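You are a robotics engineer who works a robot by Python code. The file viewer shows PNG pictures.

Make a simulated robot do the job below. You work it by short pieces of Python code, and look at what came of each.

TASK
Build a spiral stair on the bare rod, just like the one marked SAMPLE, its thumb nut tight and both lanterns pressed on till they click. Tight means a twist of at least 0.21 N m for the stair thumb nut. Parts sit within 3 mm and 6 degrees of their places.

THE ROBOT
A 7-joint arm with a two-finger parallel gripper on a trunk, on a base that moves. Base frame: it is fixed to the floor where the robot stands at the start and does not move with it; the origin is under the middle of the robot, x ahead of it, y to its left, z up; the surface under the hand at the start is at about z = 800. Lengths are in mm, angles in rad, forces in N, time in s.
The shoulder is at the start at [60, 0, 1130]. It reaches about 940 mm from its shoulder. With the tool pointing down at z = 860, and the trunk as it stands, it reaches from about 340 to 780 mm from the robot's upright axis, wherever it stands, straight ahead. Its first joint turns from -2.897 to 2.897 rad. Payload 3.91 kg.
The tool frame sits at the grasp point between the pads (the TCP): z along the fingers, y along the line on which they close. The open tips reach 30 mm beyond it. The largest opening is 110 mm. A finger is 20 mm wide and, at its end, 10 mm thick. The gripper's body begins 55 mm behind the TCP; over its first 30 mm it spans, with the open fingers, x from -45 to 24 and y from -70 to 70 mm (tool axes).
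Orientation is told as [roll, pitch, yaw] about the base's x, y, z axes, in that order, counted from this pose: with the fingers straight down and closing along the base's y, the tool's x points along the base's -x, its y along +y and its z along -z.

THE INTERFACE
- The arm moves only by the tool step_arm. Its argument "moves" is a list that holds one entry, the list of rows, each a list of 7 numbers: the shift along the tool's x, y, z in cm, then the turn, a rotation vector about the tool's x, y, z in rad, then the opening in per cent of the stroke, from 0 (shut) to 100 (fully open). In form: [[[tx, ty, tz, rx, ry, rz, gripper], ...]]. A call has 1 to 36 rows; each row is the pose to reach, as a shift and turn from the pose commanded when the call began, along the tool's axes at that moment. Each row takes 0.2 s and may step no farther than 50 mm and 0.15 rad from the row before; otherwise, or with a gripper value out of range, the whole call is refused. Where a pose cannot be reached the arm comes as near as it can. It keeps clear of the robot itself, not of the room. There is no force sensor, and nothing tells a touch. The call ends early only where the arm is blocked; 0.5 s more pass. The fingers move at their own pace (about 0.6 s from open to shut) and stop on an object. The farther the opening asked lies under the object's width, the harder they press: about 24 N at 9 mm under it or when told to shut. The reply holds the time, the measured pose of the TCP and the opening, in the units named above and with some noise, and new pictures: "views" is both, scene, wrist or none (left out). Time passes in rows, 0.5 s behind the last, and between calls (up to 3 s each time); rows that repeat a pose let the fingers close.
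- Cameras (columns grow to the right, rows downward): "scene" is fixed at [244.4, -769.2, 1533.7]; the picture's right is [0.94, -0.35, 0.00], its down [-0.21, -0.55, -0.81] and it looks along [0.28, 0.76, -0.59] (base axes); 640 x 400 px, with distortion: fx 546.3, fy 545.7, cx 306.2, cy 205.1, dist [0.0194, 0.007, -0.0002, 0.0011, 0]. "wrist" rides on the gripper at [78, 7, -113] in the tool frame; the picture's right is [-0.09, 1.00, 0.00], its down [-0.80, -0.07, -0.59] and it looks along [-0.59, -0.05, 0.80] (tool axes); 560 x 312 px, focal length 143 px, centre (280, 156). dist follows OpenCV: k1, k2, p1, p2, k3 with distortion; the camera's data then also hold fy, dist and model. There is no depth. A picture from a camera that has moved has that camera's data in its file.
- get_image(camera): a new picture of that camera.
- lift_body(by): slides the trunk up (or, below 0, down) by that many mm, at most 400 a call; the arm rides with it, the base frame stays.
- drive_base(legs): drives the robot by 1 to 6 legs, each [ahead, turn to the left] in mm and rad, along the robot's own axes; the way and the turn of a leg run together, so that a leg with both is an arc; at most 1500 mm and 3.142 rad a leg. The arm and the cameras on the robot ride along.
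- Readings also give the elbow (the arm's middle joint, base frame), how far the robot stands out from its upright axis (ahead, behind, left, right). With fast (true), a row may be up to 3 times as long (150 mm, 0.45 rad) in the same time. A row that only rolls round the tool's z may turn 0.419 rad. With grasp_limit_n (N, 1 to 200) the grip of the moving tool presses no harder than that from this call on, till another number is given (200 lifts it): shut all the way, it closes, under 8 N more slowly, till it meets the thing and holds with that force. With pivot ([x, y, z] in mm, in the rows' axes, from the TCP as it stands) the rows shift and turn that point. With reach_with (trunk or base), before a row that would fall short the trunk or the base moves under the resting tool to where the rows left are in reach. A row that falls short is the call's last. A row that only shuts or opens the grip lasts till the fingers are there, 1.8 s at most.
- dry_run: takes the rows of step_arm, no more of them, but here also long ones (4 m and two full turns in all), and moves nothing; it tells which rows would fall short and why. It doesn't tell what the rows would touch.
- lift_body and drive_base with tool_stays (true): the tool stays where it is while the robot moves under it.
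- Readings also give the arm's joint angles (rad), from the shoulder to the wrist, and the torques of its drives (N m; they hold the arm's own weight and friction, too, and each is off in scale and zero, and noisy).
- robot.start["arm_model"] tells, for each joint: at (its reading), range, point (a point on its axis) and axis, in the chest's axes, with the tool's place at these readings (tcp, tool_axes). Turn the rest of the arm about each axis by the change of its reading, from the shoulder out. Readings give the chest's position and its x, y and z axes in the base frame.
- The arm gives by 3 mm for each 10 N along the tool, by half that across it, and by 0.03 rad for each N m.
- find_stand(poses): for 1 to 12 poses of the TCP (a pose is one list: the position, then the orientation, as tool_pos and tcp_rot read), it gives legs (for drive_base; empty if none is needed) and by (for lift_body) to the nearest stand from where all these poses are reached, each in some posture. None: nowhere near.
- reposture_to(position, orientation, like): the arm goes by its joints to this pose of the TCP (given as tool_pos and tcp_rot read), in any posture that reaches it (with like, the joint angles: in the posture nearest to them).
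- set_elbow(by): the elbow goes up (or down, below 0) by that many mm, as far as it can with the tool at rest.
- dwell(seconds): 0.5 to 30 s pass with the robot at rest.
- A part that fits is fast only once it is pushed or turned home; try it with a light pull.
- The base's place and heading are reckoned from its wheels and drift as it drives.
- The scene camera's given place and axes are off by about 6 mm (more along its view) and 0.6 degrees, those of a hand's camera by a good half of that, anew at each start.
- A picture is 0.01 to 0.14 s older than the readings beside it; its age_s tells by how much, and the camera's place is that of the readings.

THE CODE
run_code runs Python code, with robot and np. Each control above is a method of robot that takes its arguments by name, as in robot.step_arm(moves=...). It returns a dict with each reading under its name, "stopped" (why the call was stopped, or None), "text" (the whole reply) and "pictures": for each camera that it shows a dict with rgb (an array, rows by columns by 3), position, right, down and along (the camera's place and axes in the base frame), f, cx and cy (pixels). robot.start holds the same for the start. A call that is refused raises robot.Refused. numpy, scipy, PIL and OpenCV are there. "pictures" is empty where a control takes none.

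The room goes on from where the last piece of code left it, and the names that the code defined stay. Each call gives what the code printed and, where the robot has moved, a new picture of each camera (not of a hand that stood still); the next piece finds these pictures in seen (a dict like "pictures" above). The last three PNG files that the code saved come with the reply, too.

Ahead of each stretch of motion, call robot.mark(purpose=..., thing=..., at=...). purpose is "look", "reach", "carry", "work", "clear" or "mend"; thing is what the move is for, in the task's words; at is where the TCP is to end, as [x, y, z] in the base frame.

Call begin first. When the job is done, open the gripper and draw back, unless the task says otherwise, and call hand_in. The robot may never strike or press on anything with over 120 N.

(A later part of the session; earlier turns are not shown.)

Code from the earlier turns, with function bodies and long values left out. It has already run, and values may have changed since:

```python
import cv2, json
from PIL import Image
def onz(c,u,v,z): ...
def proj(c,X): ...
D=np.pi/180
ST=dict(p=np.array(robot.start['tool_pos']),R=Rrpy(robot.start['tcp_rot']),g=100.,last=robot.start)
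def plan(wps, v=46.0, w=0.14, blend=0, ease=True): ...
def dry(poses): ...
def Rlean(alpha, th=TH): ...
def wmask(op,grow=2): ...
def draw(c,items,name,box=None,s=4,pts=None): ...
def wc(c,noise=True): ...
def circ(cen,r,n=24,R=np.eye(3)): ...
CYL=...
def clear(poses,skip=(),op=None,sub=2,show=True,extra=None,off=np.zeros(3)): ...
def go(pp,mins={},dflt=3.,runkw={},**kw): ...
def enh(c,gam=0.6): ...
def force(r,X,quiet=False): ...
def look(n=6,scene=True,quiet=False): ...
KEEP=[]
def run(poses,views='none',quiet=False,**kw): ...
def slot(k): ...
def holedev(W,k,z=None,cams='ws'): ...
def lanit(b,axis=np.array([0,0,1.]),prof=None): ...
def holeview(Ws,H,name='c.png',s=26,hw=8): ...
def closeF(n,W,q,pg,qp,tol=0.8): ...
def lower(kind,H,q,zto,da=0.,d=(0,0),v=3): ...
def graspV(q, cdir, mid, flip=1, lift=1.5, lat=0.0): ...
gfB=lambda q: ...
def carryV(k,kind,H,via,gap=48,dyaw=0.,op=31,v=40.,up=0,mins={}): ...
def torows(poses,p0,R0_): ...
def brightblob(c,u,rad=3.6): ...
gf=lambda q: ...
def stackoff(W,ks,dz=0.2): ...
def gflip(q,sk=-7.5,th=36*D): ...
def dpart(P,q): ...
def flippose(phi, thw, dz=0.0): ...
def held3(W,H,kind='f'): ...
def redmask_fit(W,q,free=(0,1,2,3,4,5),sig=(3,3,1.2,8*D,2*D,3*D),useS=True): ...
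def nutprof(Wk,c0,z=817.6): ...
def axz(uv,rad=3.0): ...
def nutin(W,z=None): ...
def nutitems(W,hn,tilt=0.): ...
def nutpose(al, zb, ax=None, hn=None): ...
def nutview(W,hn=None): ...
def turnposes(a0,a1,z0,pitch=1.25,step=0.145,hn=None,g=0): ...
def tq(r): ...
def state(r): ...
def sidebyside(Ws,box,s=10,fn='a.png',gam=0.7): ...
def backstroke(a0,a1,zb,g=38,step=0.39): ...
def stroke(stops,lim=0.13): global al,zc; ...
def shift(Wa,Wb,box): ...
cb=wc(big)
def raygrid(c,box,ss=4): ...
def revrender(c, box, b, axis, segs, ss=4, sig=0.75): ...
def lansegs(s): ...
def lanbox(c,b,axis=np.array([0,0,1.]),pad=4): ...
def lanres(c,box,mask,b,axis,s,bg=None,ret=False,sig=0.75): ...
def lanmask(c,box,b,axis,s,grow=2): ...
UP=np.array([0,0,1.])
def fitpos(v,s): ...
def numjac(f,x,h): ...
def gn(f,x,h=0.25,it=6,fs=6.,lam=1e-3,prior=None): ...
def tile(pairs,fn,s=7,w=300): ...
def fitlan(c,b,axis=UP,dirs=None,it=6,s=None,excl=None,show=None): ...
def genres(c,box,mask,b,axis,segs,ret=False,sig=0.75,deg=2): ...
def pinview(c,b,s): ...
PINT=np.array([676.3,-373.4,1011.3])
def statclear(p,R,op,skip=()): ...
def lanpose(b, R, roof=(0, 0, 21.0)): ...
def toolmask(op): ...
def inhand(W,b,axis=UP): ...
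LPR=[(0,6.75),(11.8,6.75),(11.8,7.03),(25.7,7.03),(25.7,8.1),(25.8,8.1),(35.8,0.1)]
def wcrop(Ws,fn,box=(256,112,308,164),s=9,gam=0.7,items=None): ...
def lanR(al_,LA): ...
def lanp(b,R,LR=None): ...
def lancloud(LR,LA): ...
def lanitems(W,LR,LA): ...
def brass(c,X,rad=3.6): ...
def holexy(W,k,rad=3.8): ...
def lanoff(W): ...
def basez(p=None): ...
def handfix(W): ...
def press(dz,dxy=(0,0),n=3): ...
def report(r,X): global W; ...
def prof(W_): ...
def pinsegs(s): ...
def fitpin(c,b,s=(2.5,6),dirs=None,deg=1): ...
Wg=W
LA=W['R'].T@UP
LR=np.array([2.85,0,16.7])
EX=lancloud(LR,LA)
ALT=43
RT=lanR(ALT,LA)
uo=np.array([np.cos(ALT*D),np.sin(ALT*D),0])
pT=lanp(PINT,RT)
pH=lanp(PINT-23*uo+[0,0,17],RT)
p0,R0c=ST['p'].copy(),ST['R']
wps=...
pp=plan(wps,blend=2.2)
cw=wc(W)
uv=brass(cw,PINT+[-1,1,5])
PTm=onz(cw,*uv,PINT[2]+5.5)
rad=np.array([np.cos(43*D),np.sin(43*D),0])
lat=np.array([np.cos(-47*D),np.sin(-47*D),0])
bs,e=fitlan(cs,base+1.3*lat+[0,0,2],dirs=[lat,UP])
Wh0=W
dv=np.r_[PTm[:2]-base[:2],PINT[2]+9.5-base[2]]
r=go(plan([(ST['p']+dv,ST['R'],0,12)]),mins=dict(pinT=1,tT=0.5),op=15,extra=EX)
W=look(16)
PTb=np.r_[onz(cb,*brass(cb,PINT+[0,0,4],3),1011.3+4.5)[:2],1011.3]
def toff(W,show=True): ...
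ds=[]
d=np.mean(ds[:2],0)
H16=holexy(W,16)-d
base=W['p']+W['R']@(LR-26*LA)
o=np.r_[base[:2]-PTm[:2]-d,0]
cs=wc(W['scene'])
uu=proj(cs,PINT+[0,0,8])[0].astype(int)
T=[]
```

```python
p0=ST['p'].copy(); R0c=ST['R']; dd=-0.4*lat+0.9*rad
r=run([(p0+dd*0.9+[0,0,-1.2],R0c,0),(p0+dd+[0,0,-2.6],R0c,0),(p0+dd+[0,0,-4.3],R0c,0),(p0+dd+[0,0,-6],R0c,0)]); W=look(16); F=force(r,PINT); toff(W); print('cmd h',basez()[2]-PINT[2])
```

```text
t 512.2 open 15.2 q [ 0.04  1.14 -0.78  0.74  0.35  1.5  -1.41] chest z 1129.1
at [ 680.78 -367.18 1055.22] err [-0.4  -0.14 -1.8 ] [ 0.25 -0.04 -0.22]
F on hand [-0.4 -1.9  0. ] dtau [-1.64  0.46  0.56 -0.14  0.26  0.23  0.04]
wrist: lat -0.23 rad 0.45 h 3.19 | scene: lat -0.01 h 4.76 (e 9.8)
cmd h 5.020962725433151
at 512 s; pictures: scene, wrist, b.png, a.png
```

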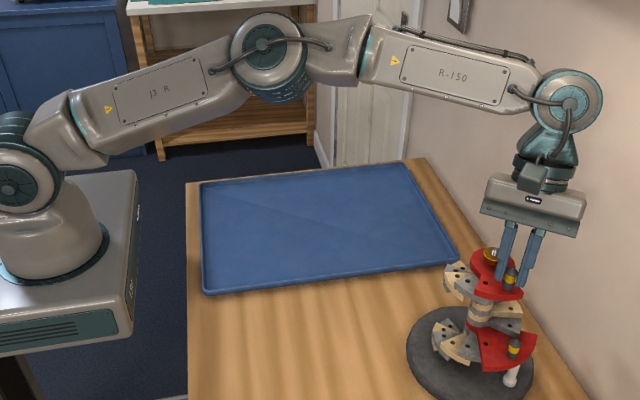

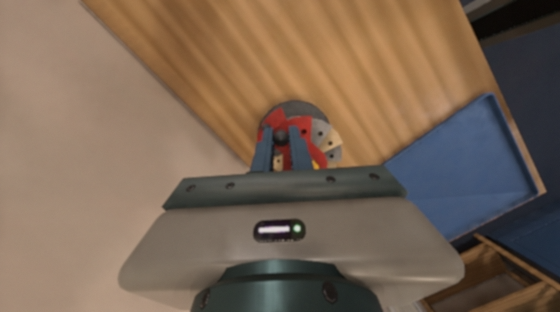

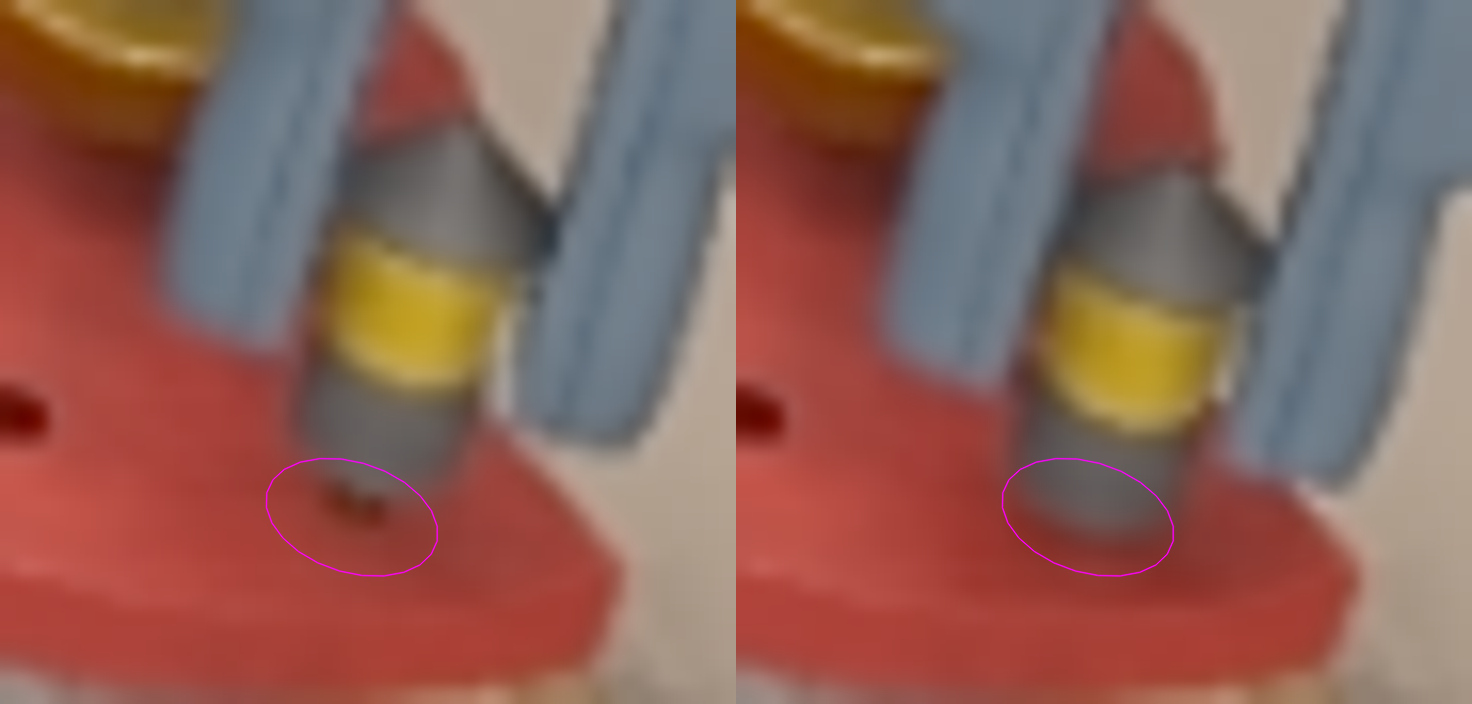

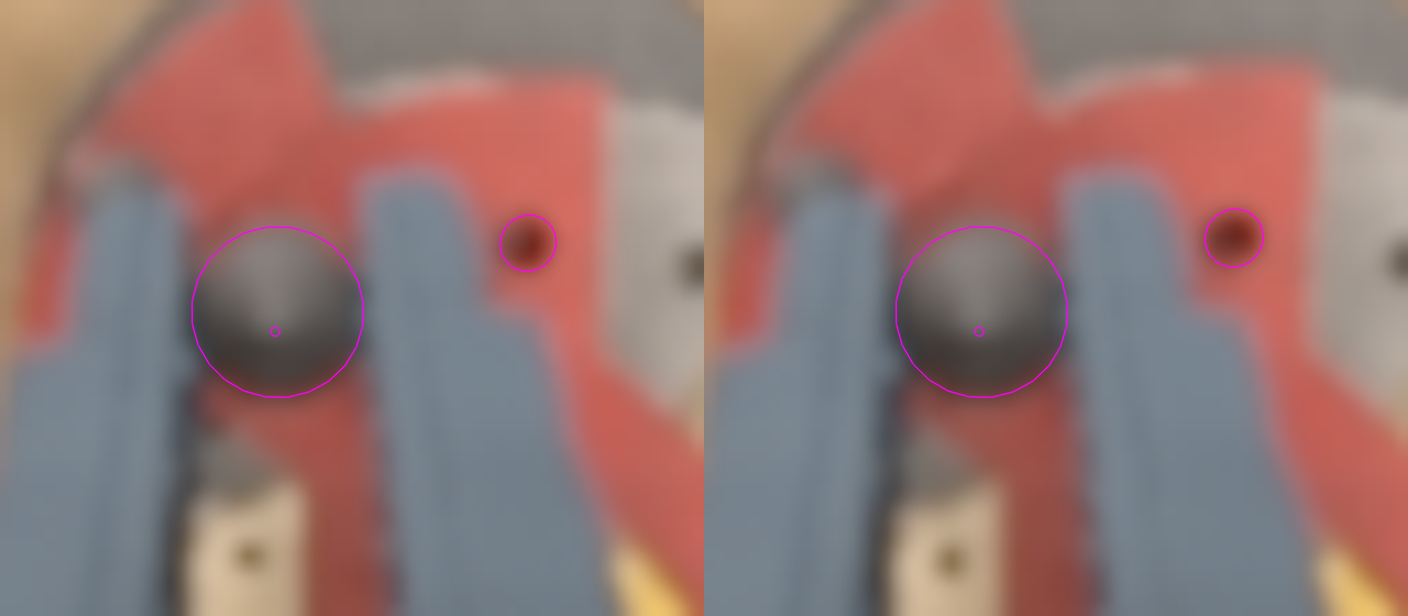

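```python
robot.mark(purpose='work',thing='lantern',at=[float(x) for x in pT])
Wref=W
def scshift(Wa,Wb,X,hw=(5,4)):
    cs=wc(Wa['scene']); uu=proj(cs,X)[0].round().astype(int); s=shift(Wa,Wb,(uu[0]-hw[0],uu[1]-hw[1],uu[0]+hw[0],uu[1]+hw[1]))[:2]
    J=np.c_[proj(cs,X+lat)[0]-proj(cs,X)[0],proj(cs,X+UP)[0]-proj(cs,X)[0]]; return np.linalg.solve(J,s).round(2)
def rep2(r,show=True):
    global W
    W=look(16,quiet=True); F=force(r,PINT); toff(W,show); print('   cmd h',round(basez()[2]-PINT[2],2),'open',r['opening'],'yellow (lat,z) vs ref',scshift(Wref,W,PTb+[0,0,4+18]-5*rad),'finger',scshift(Wref,W,PTb+[0,0,18]+14*lat-8*rad),'T hole',scshift(Wref,W,np.r_[H16,1011.3]))
    return F
for dz in (3,2):
    r=press(dz,n=2); F=rep2(r)
    if F[2]>8: break
```

```text
F on hand [ 1.5 -3.4  1.1] dtau [-1.36  1.1   1.1   0.43  0.49  0.81 -0.04]
wrist: lat -0.29 rad 0.31 h 1.49 | scene: lat -0.15 h 2.77 (e 10.1)
   cmd h 2.02 open 15.2 yellow (lat,z) vs ref [-0.15 -2.11] finger [ 0.24 -1.02] T hole [-0.01  0.03]
F on hand [-0.  -3.5  2.3] dtau [-2.    1.19  1.93  0.64  0.79  0.47 -0.04]
wrist: lat -0.01 rad 0.27 h 0.34 | scene: lat 0.35 h 2.03 (e 10.3)
   cmd h 0.02 open 15.2 yellow (lat,z) vs ref [ 0.35 -2.82] finger [ 0.57 -1.71] T hole [0.02 0.01]
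at 514 s; pictures: scene, wrist, b.png, a.png
```

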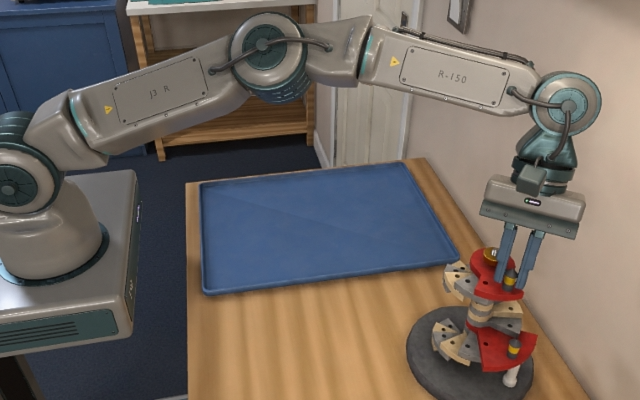

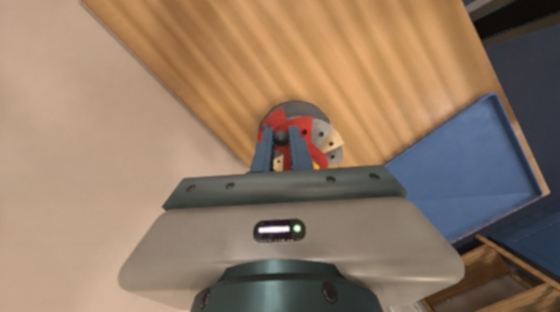

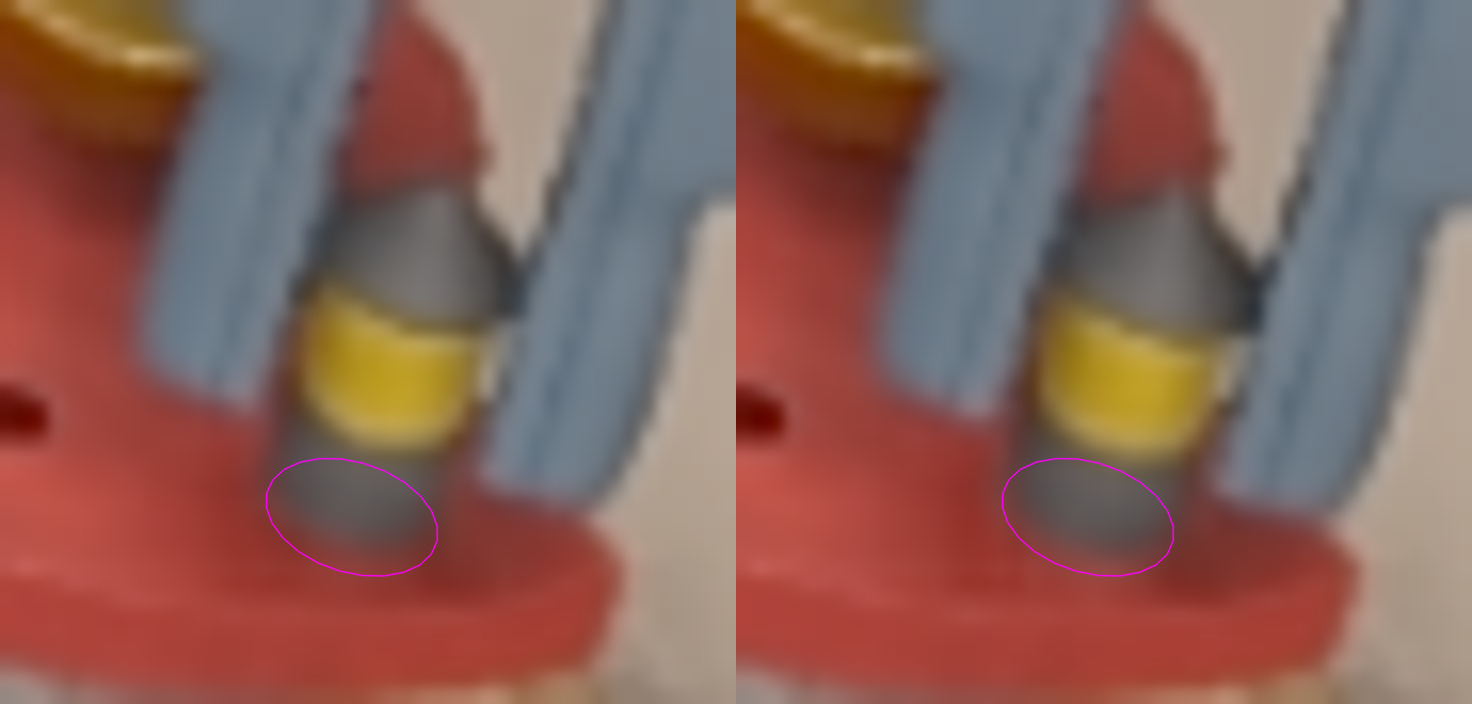

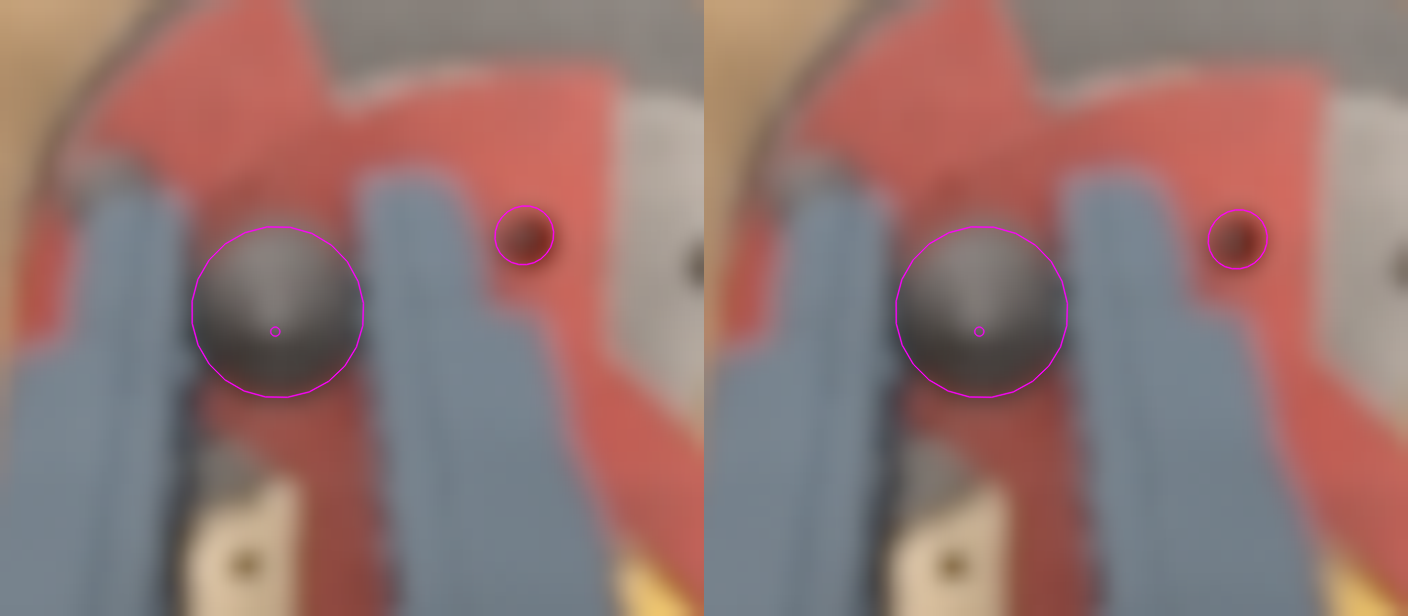

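```python
for dz,dxy in ((2,(0,-0.6)),(2,(0,-0.2))):
    r=press(dz,dxy,n=2); F=rep2(r)
    if F[2]>12: break
```

```text
F on hand [-0.2 -2.8  3.9] dtau [-1.55  2.49  2.01  0.67  0.83  0.38  0.02]
wrist: lat 0.15 rad 0.13 h 0.27 | scene: lat 0.45 h 1.67 (e 10.2)
   cmd h -1.98 open 15.2 yellow (lat,z) vs ref [ 0.21 -3.11] finger [ 0.71 -2.06] T hole [-0.02  0.01]
F on hand [-0.3 -1.2  9.3] dtau [-1.    5.78  2.52  2.57  0.89 -0.    0.01]
wrist: lat 0.10 rad 0.19 h -0.08 | scene: lat 0.08 h 1.70 (e 10.0)
   cmd h -3.98 open 15.2 yellow (lat,z) vs ref [ 0.34 -3.06] finger [ 0.68 -2.  ] T hole [ 0.04 -0.  ]
at 515 s; pictures: scene, wrist, b.png, a.png
```

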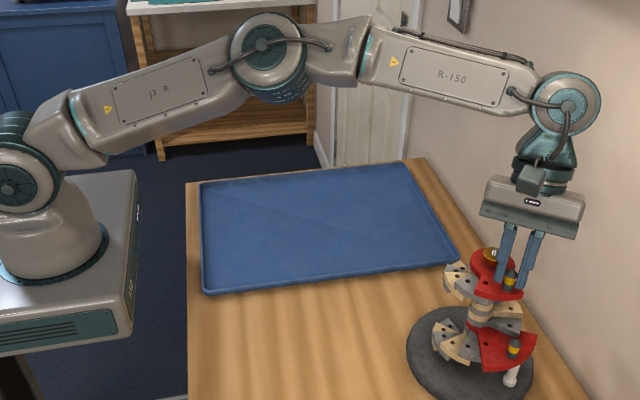

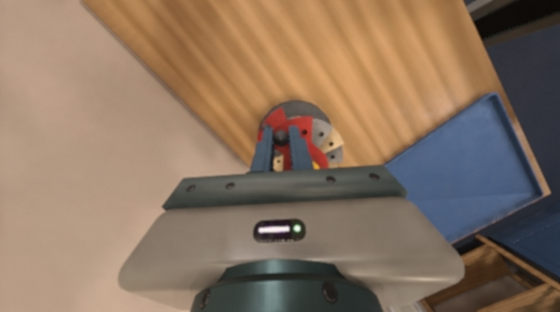

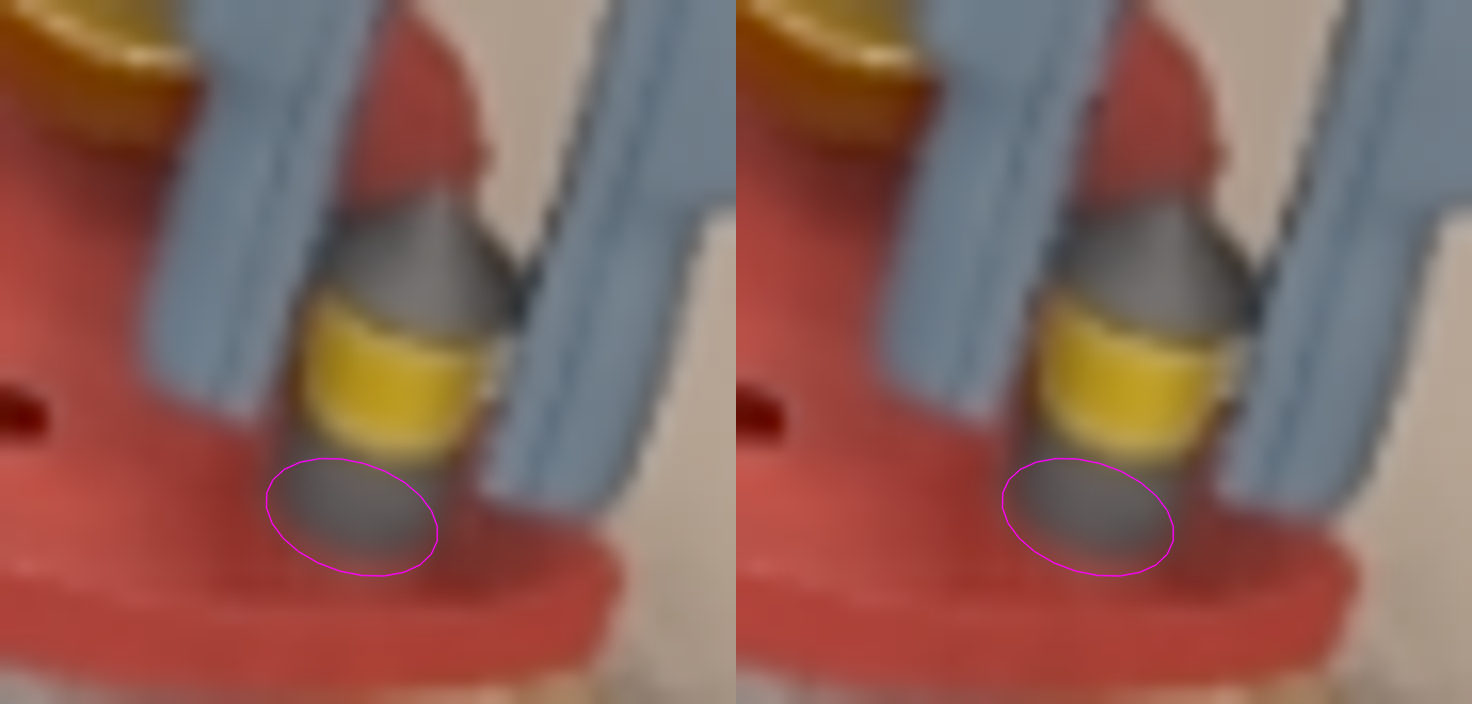

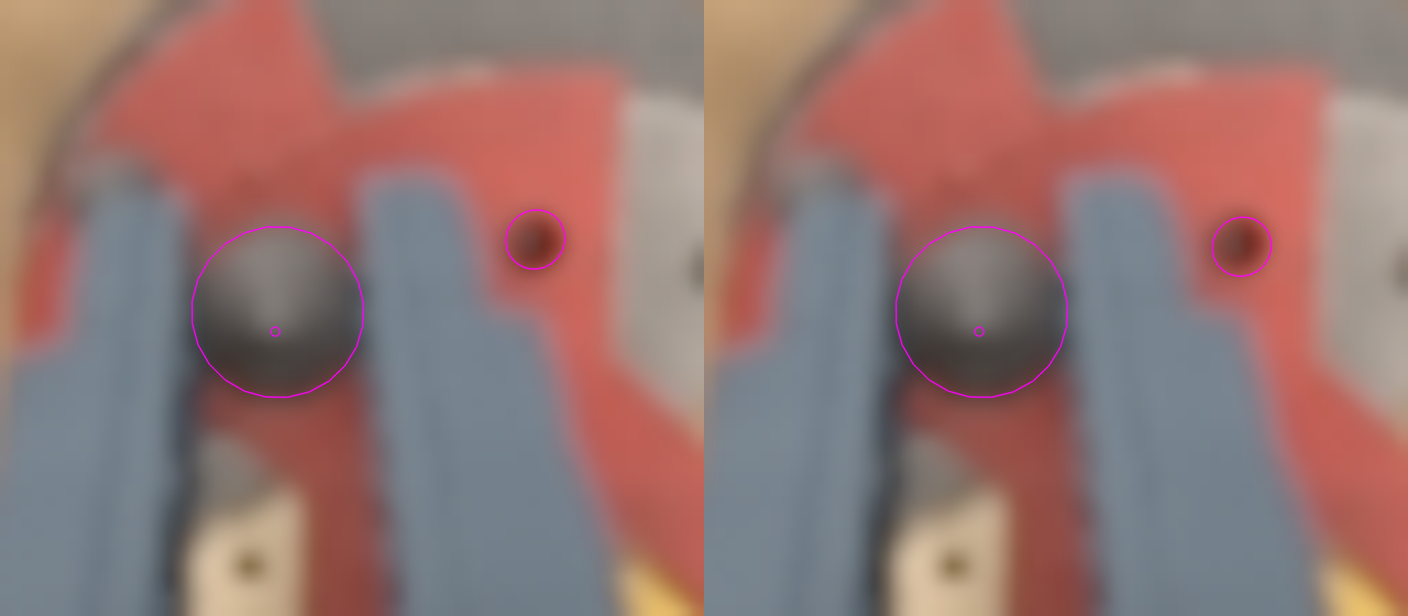

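```python
r=press(2.5,(0,-0.2),n=2); F=rep2(r)
```

```text
F on hand [ 0.1 -1.1 13. ] dtau [-0.72  8.33  3.3   3.33  1.07  0.06  0.04]
wrist: lat 0.06 rad 0.20 h -0.18 | scene: lat 0.08 h 1.63 (e 10.1)
   cmd h -6.48 open 15.2 yellow (lat,z) vs ref [ 0.1  -3.15] finger [ 0.67 -1.95] T hole [ 0.02 -0.01]
at 515 s; pictures: scene, wrist, b.png, a.png
```

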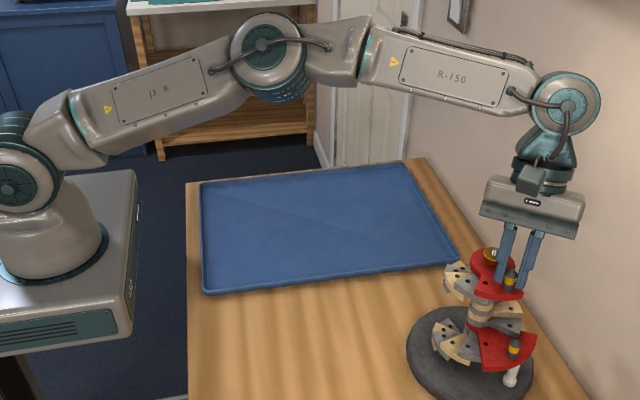

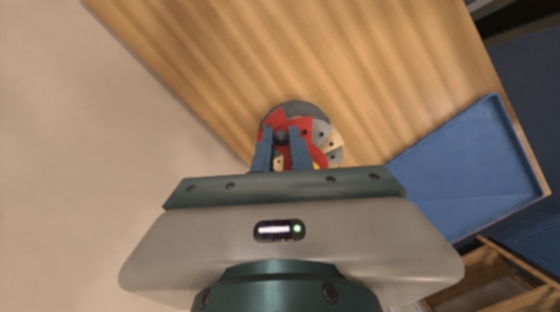

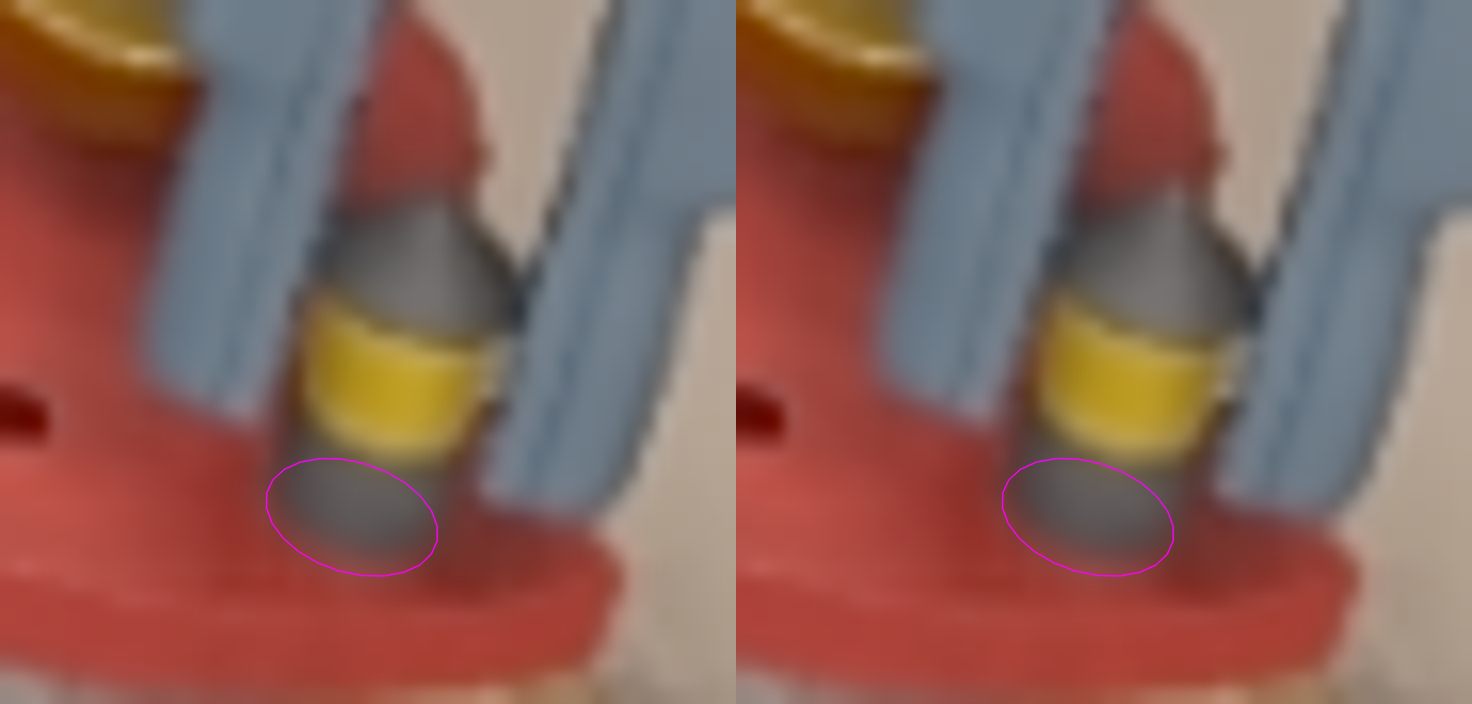

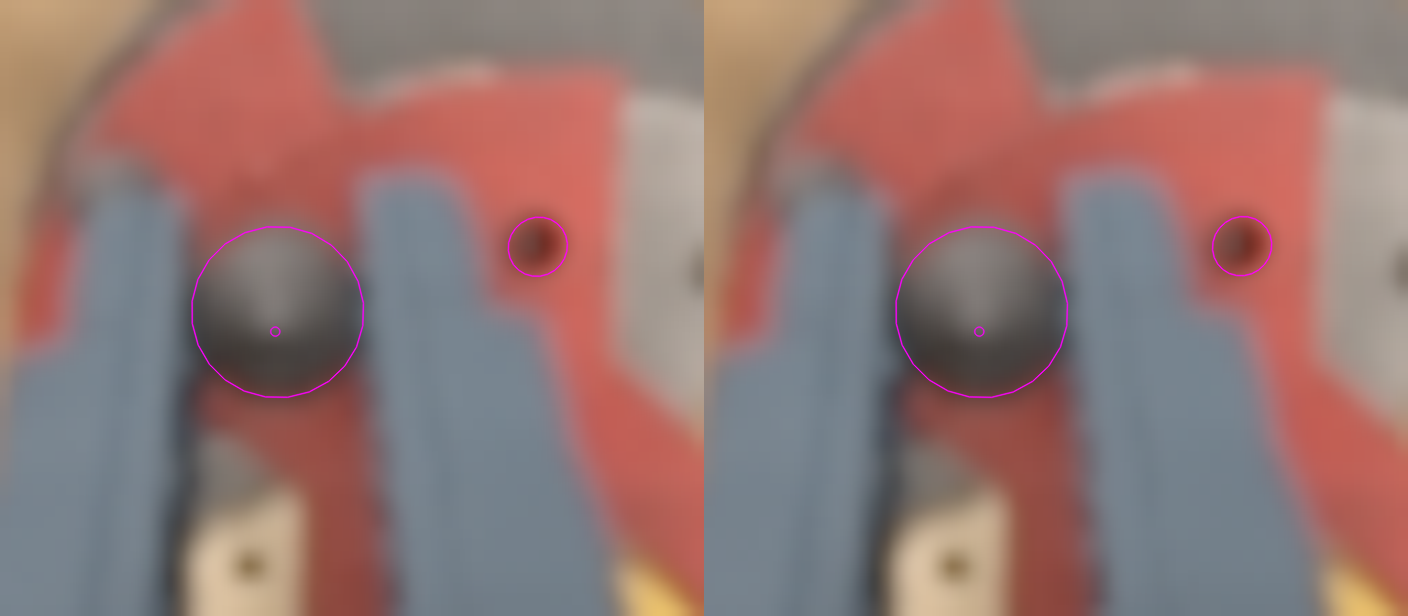

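```python
p0=ST['p'].copy()
r=run([(p0+[0,0,z_],R0c,0) for z_ in (3.2,6.4,8.4,9.5,10.2)],quiet=True); F=rep2(r)
```

```text
F on hand [ 1.2 -3.3 -4.9] dtau [-1.24 -3.01  0.21 -1.28  0.08  0.84  0.01]
wrist: lat 0.01 rad 0.13 h 0.72 | scene: lat 0.37 h 1.70 (e 10.1)
   cmd h 3.72 open 15.2 yellow (lat,z) vs ref [ 0.17 -3.08] finger [ 0.69 -1.85] T hole [0.01 0.01]
at 516 s; pictures: scene, wrist, b.png, a.png
```

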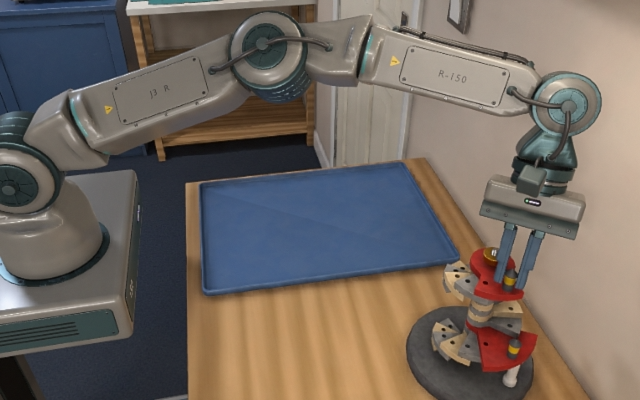

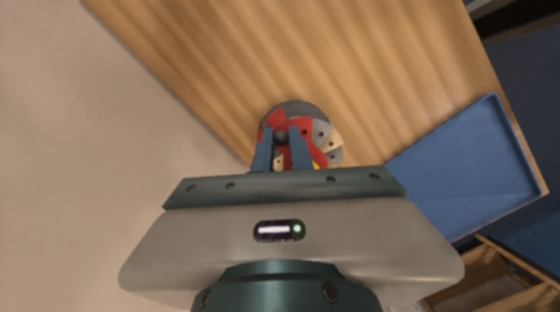

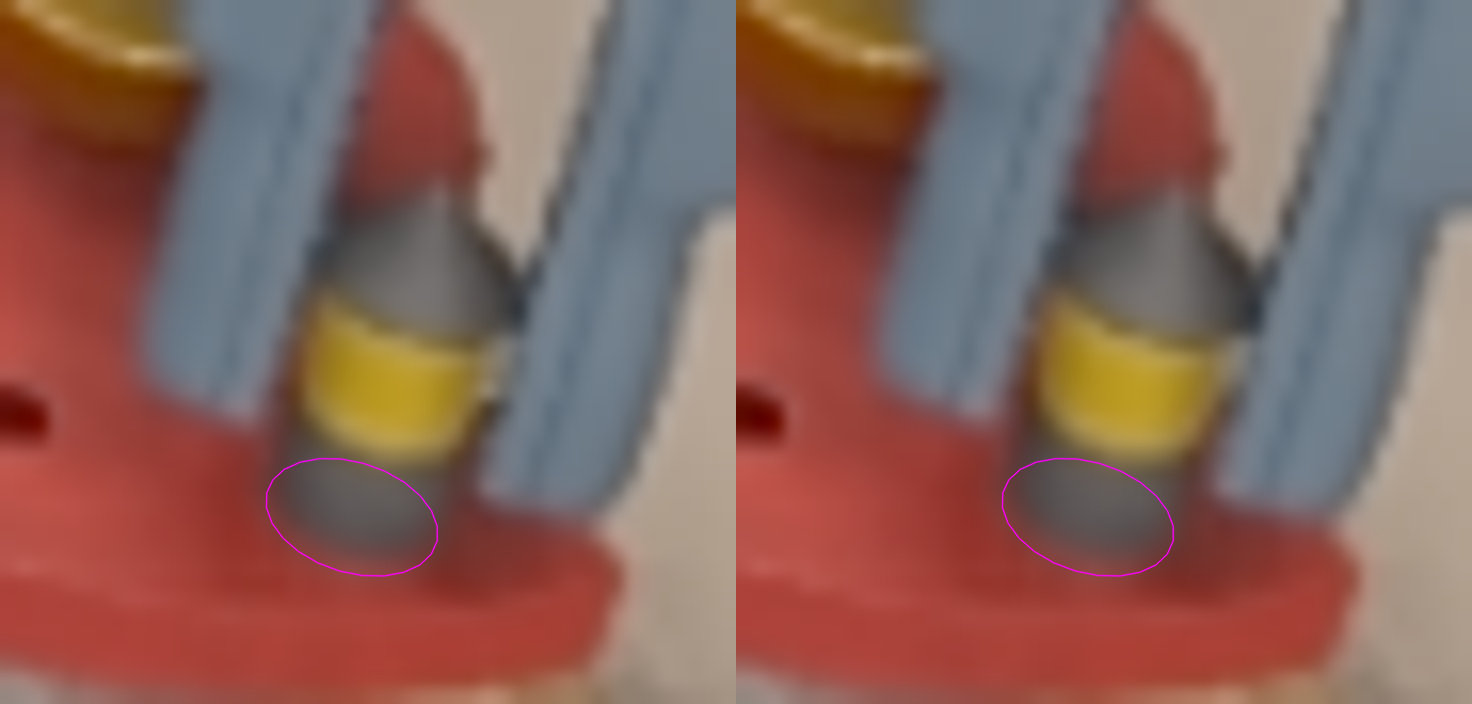

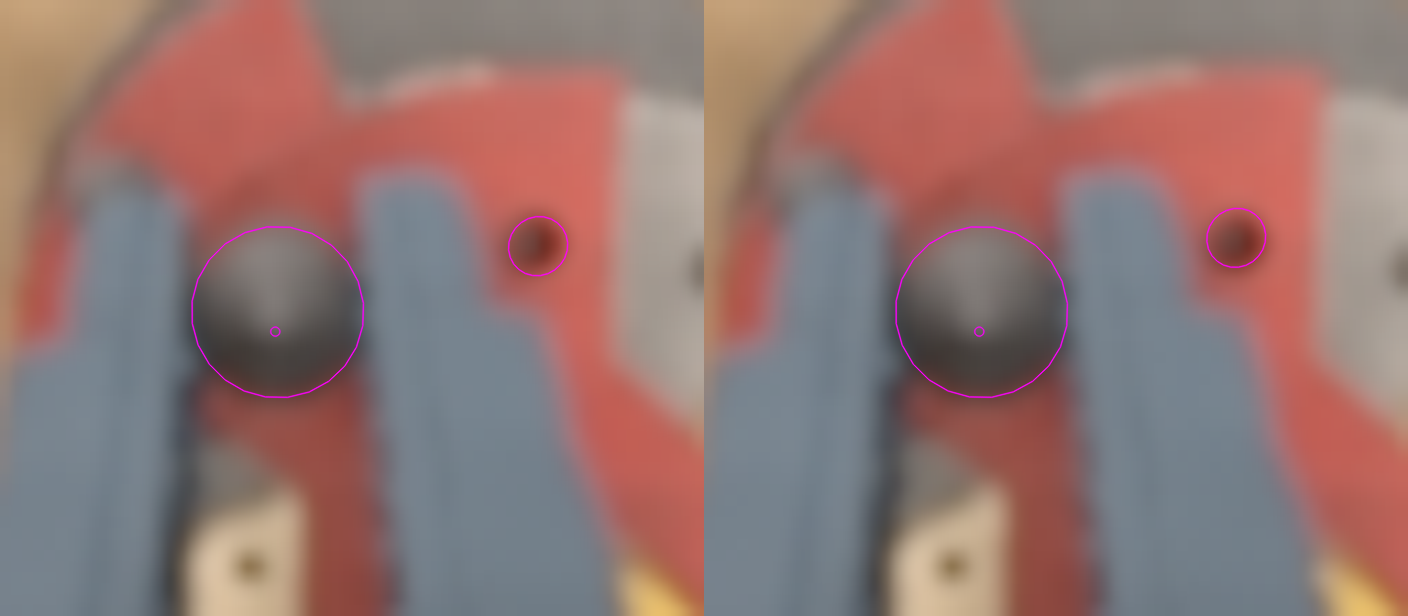

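```python
CYL['lanT']=(PINT[0],PINT[1],8.3,1048,1011)
p0=ST['p'].copy(); g_=ST['g']; ST['g']=28
pe=np.array([575,-300,1135.]); Re=Rlean(20,8*D)
pp=plan([(p0+[3,3,48],R0c,30,24),(p0+[-30,20,80],R0c,55,36),(pe,Re,80,36)],blend=2); cl=clear(pp); ST['g']=g_
t=dry(pp); print(t)
if 'every row' in t and min(cl.values())>3:
    robot.mark(purpose='clear',thing='lantern',at=[float(x) for x in pe])
    r=run([(p0,R0c,28)]+pp); W=look(16); cs=wc(W['scene'])
    Image.fromarray(np.clip(255*(cs['rgb']/255)**0.8,0,255).astype(np.uint8)).crop((400,225,560,400)).resize((960,1050),Image.BICUBIC).save('a.png')
    Image.fromarray(np.clip(255*(W['rgb']/255)**0.8,0,255).astype(np.uint8)).resize((1680,936),Image.BICUBIC).save('b.png')
    for k in (3,4,5,6,7,8,12,13,14,15,16): holedev(W,k,cams='s')
```

```text
clear {'lanT': 6.5, 'tT': 13.0, 'pinT': 16.9}
every row is in reach
t 519.1 open 88.3 q [-0.22  0.71 -0.92  1.42  0.44  1.34 -1.22] chest z 1130.2
at [ 574.64 -298.22 1132.19] err [-0.36  1.78 -2.81] [ 0.06  0.02 -0.18]
hole 3 dev,r (wrist; scene) [-0.8  45.58]
hole 4 dev,r (wrist; scene) [-0.8  45.19]
hole 5 dev,r (wrist; scene) [-0.33 45.33]
hole 6 dev,r (wrist; scene) [ 0.16 45.27]
hole 7 dev,r (wrist; scene) [ 0.91 45.89]
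hole 8 dev,r (wrist; scene) [ 0.49 46.4 ]
hole 12 dev,r (wrist; scene) [ 1.25 45.89]
hole 13 dev,r (wrist; scene) [ 1.08 45.73]
hole 14 dev,r (wrist; scene) [ 2.05 45.61]
hole 15 dev,r (wrist; scene) [ 1.83 45.47]
hole 16 dev,r (wrist; scene) [ 2.22 45.17]
at 519 s; pictures: scene, wrist, a.png, b.png
```

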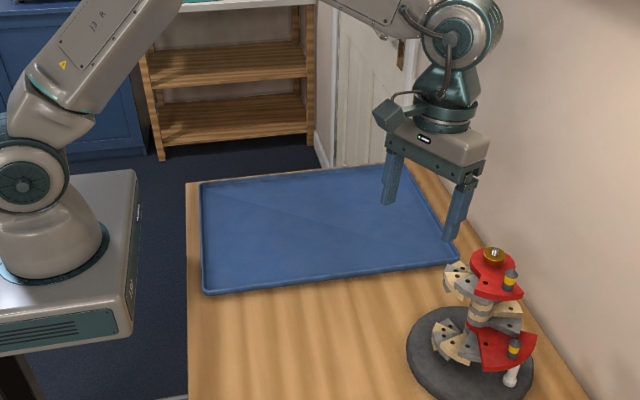

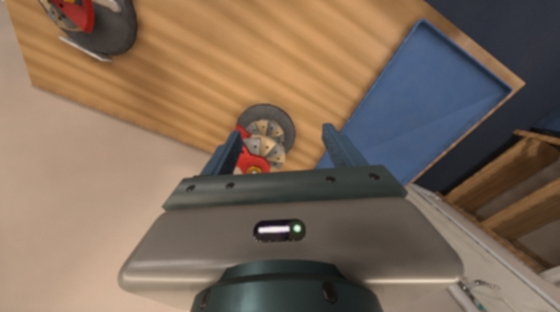

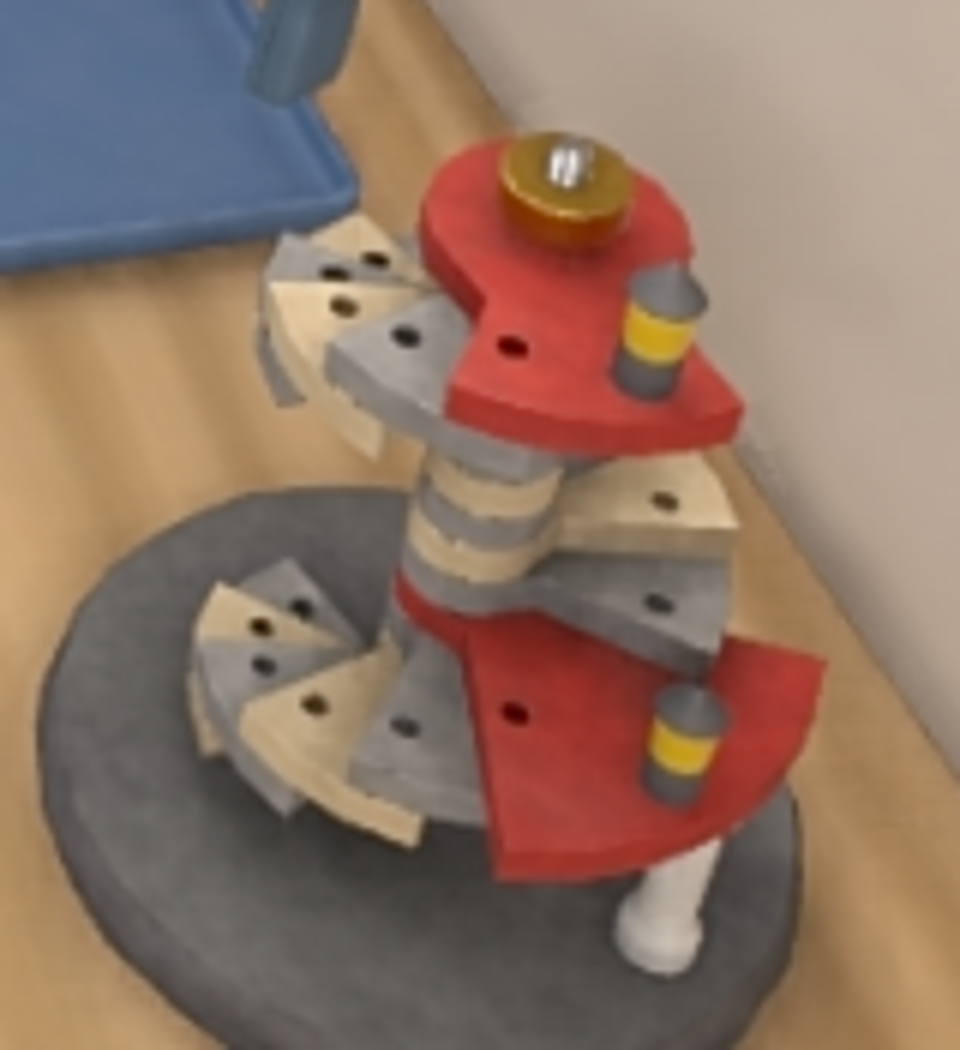

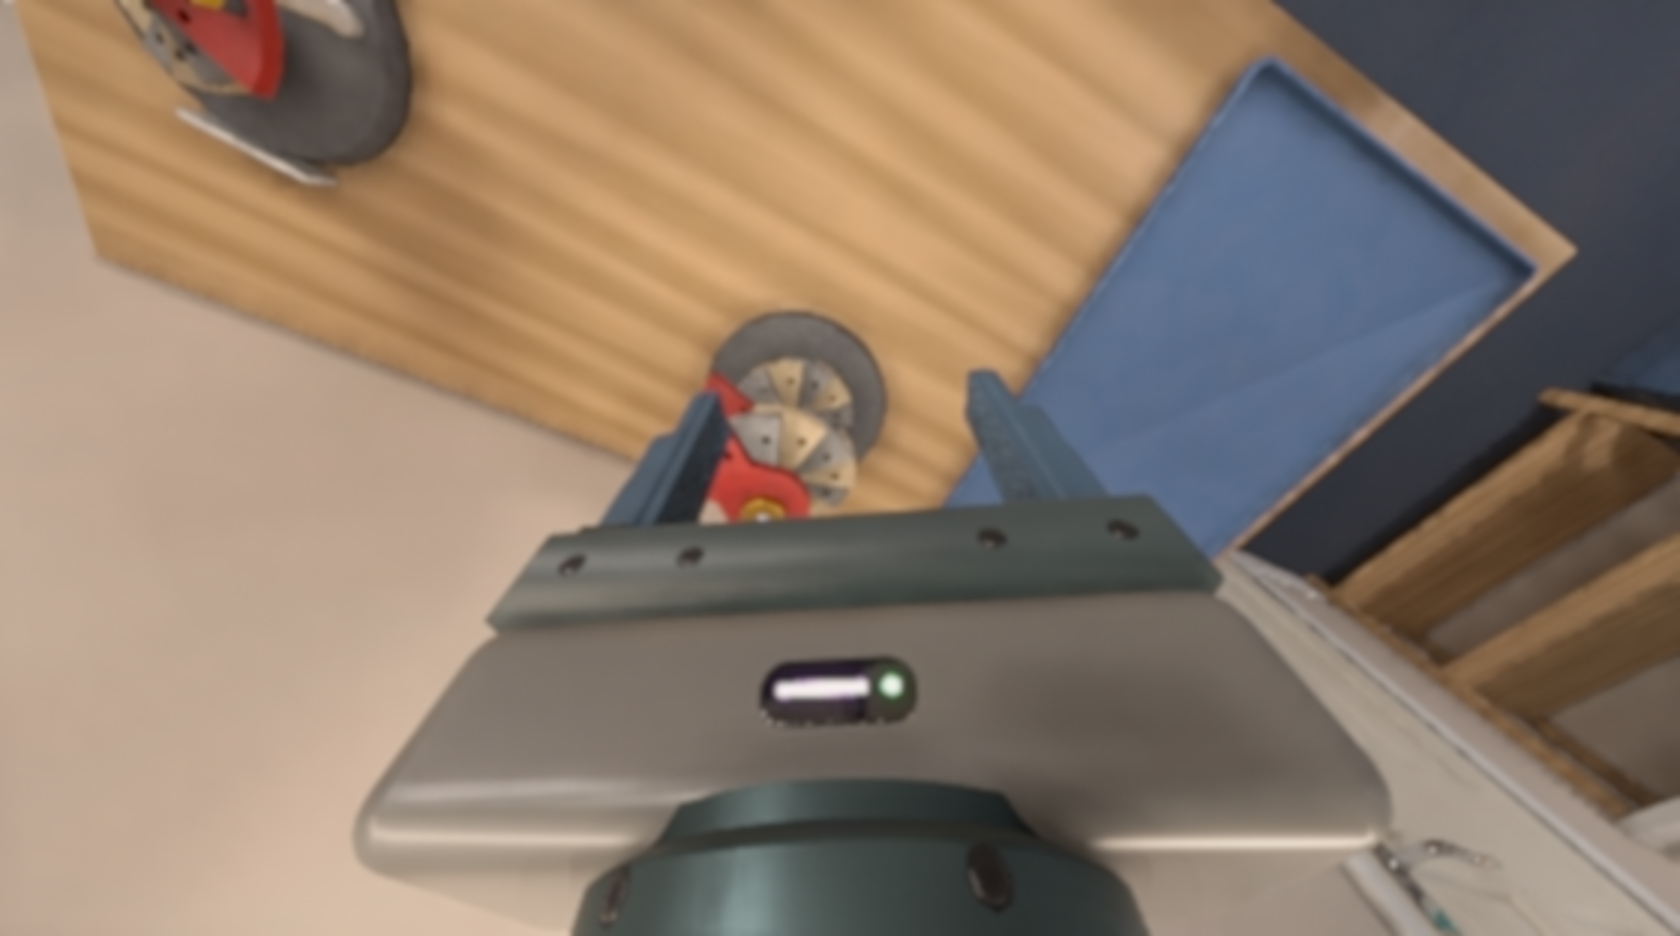

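```python
X=np.array([482,-786,930.]); L=[]
for i,k in enumerate(KEEP):
    c=wc(k); d=X-c['position']
    if d@c['along']<50: continue
    P=proj(c,np.array([[482,-786,810.],[482,-786,1040.]]))
    if (P[:,0]>15).all() and (P[:,0]<545).all() and (P[:,1]>10).all() and (P[:,1]<302).all():
        m=wmask(k['op']); 
        if not any(m[int(p[1]),int(p[0])] for p in (P[0],P[1],P.mean(0))): L.append((np.linalg.norm(P[0]-P[1]),i,P))
L.sort(key=lambda x:-x[0]); print([(round(a),i) for a,i,_ in L[:12]])
T=[]
for a,i,P in L[:3]:
    im=np.clip(255*(KEEP[i]['rgb']/255)**0.75,0,255).astype(np.uint8); c0=P.mean(0); v=P[1]-P[0]; s=620/a; an=np.degrees(np.arctan2(v[0],-v[1]))
    M=cv2.getRotationMatrix2D(tuple(c0),an,s); M[:,2]+=np.array([280,420])-c0; T.append(cv2.warpAffine(im,M,(560,840),flags=cv2.INTER_CUBIC))
Image.fromarray(np.hstack(T)).save('a.png')
s0=robot.start['pictures']['scene']['rgb'].astype(float); s1=W['scene']['rgb']
Image.fromarray(np.hstack([s0,s1]).astype(np.uint8)).save('b.png')
print('base disc edge shift',shift({'scene':{'rgb':s0}},W,(402,335,420,365)))
```

```text
[(110, 200), (110, 201), (32, 168)]
base disc edge shift [0.07 0.04 1.04]
at 519 s; pictures: a.png, b.png
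```

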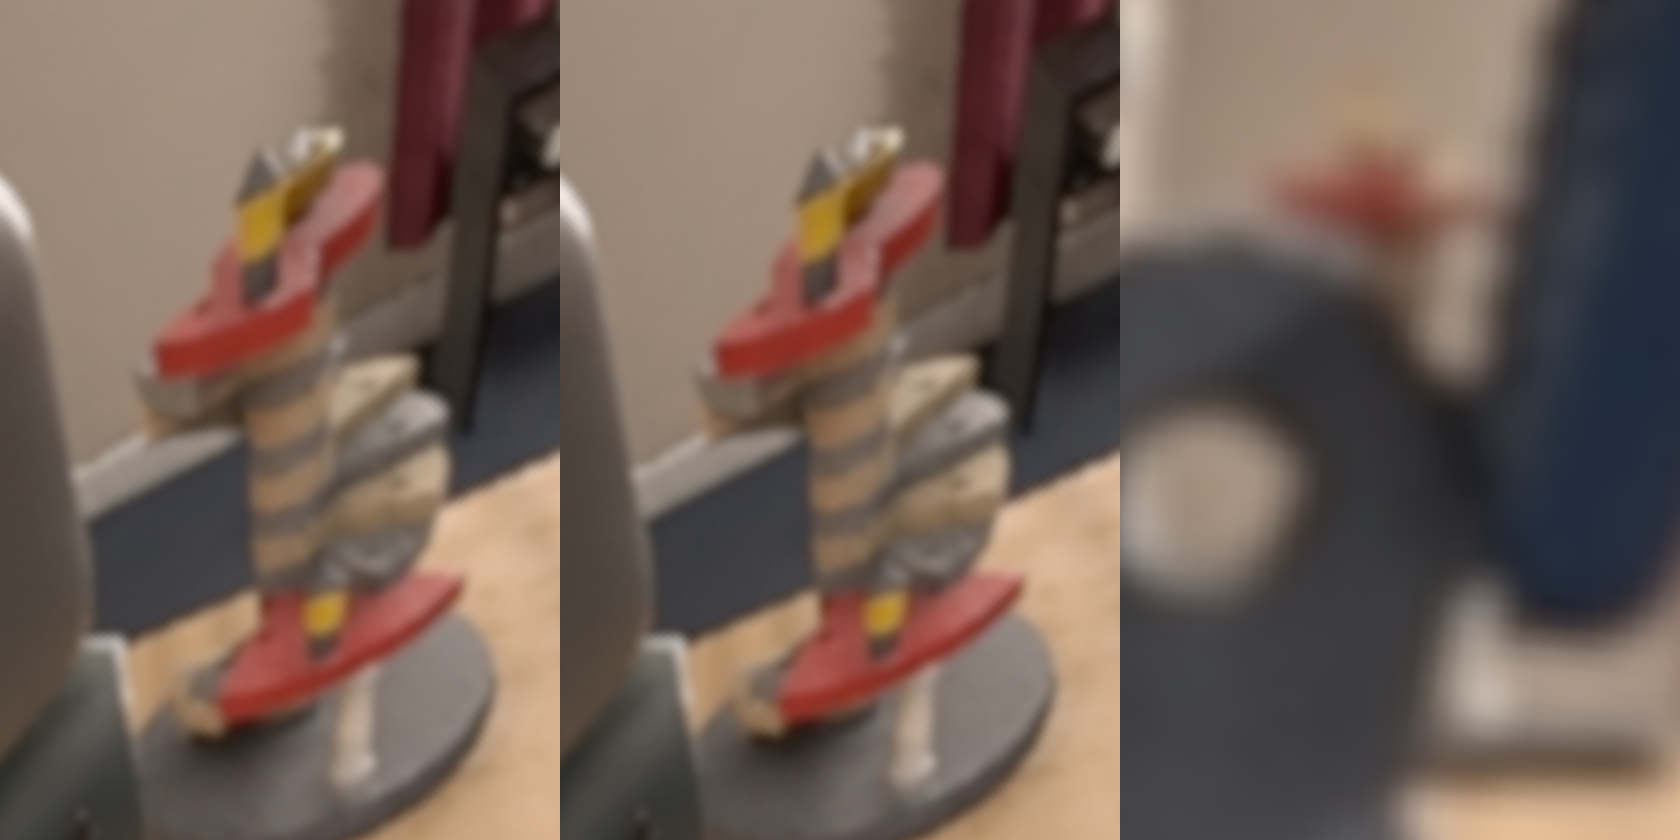

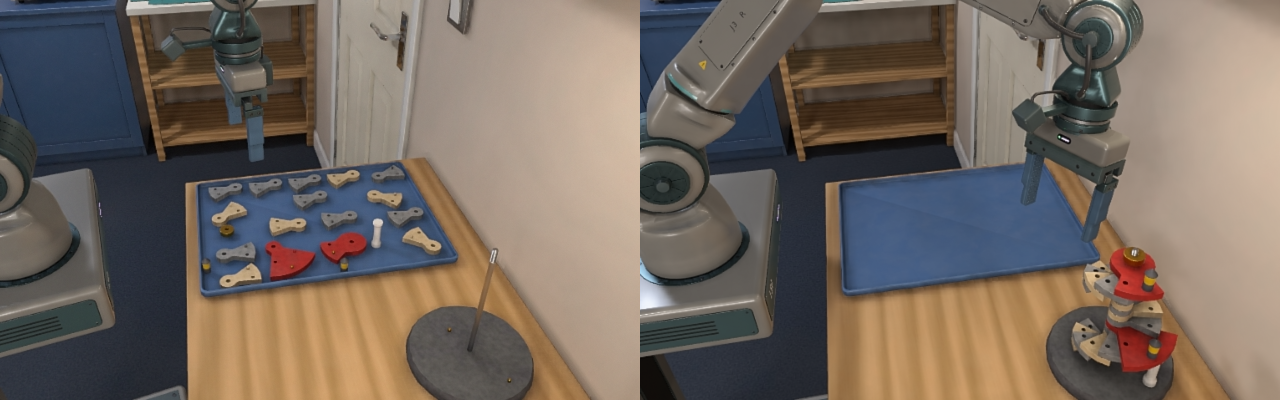

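Request:
hand_in()

```text
Handed in.
```

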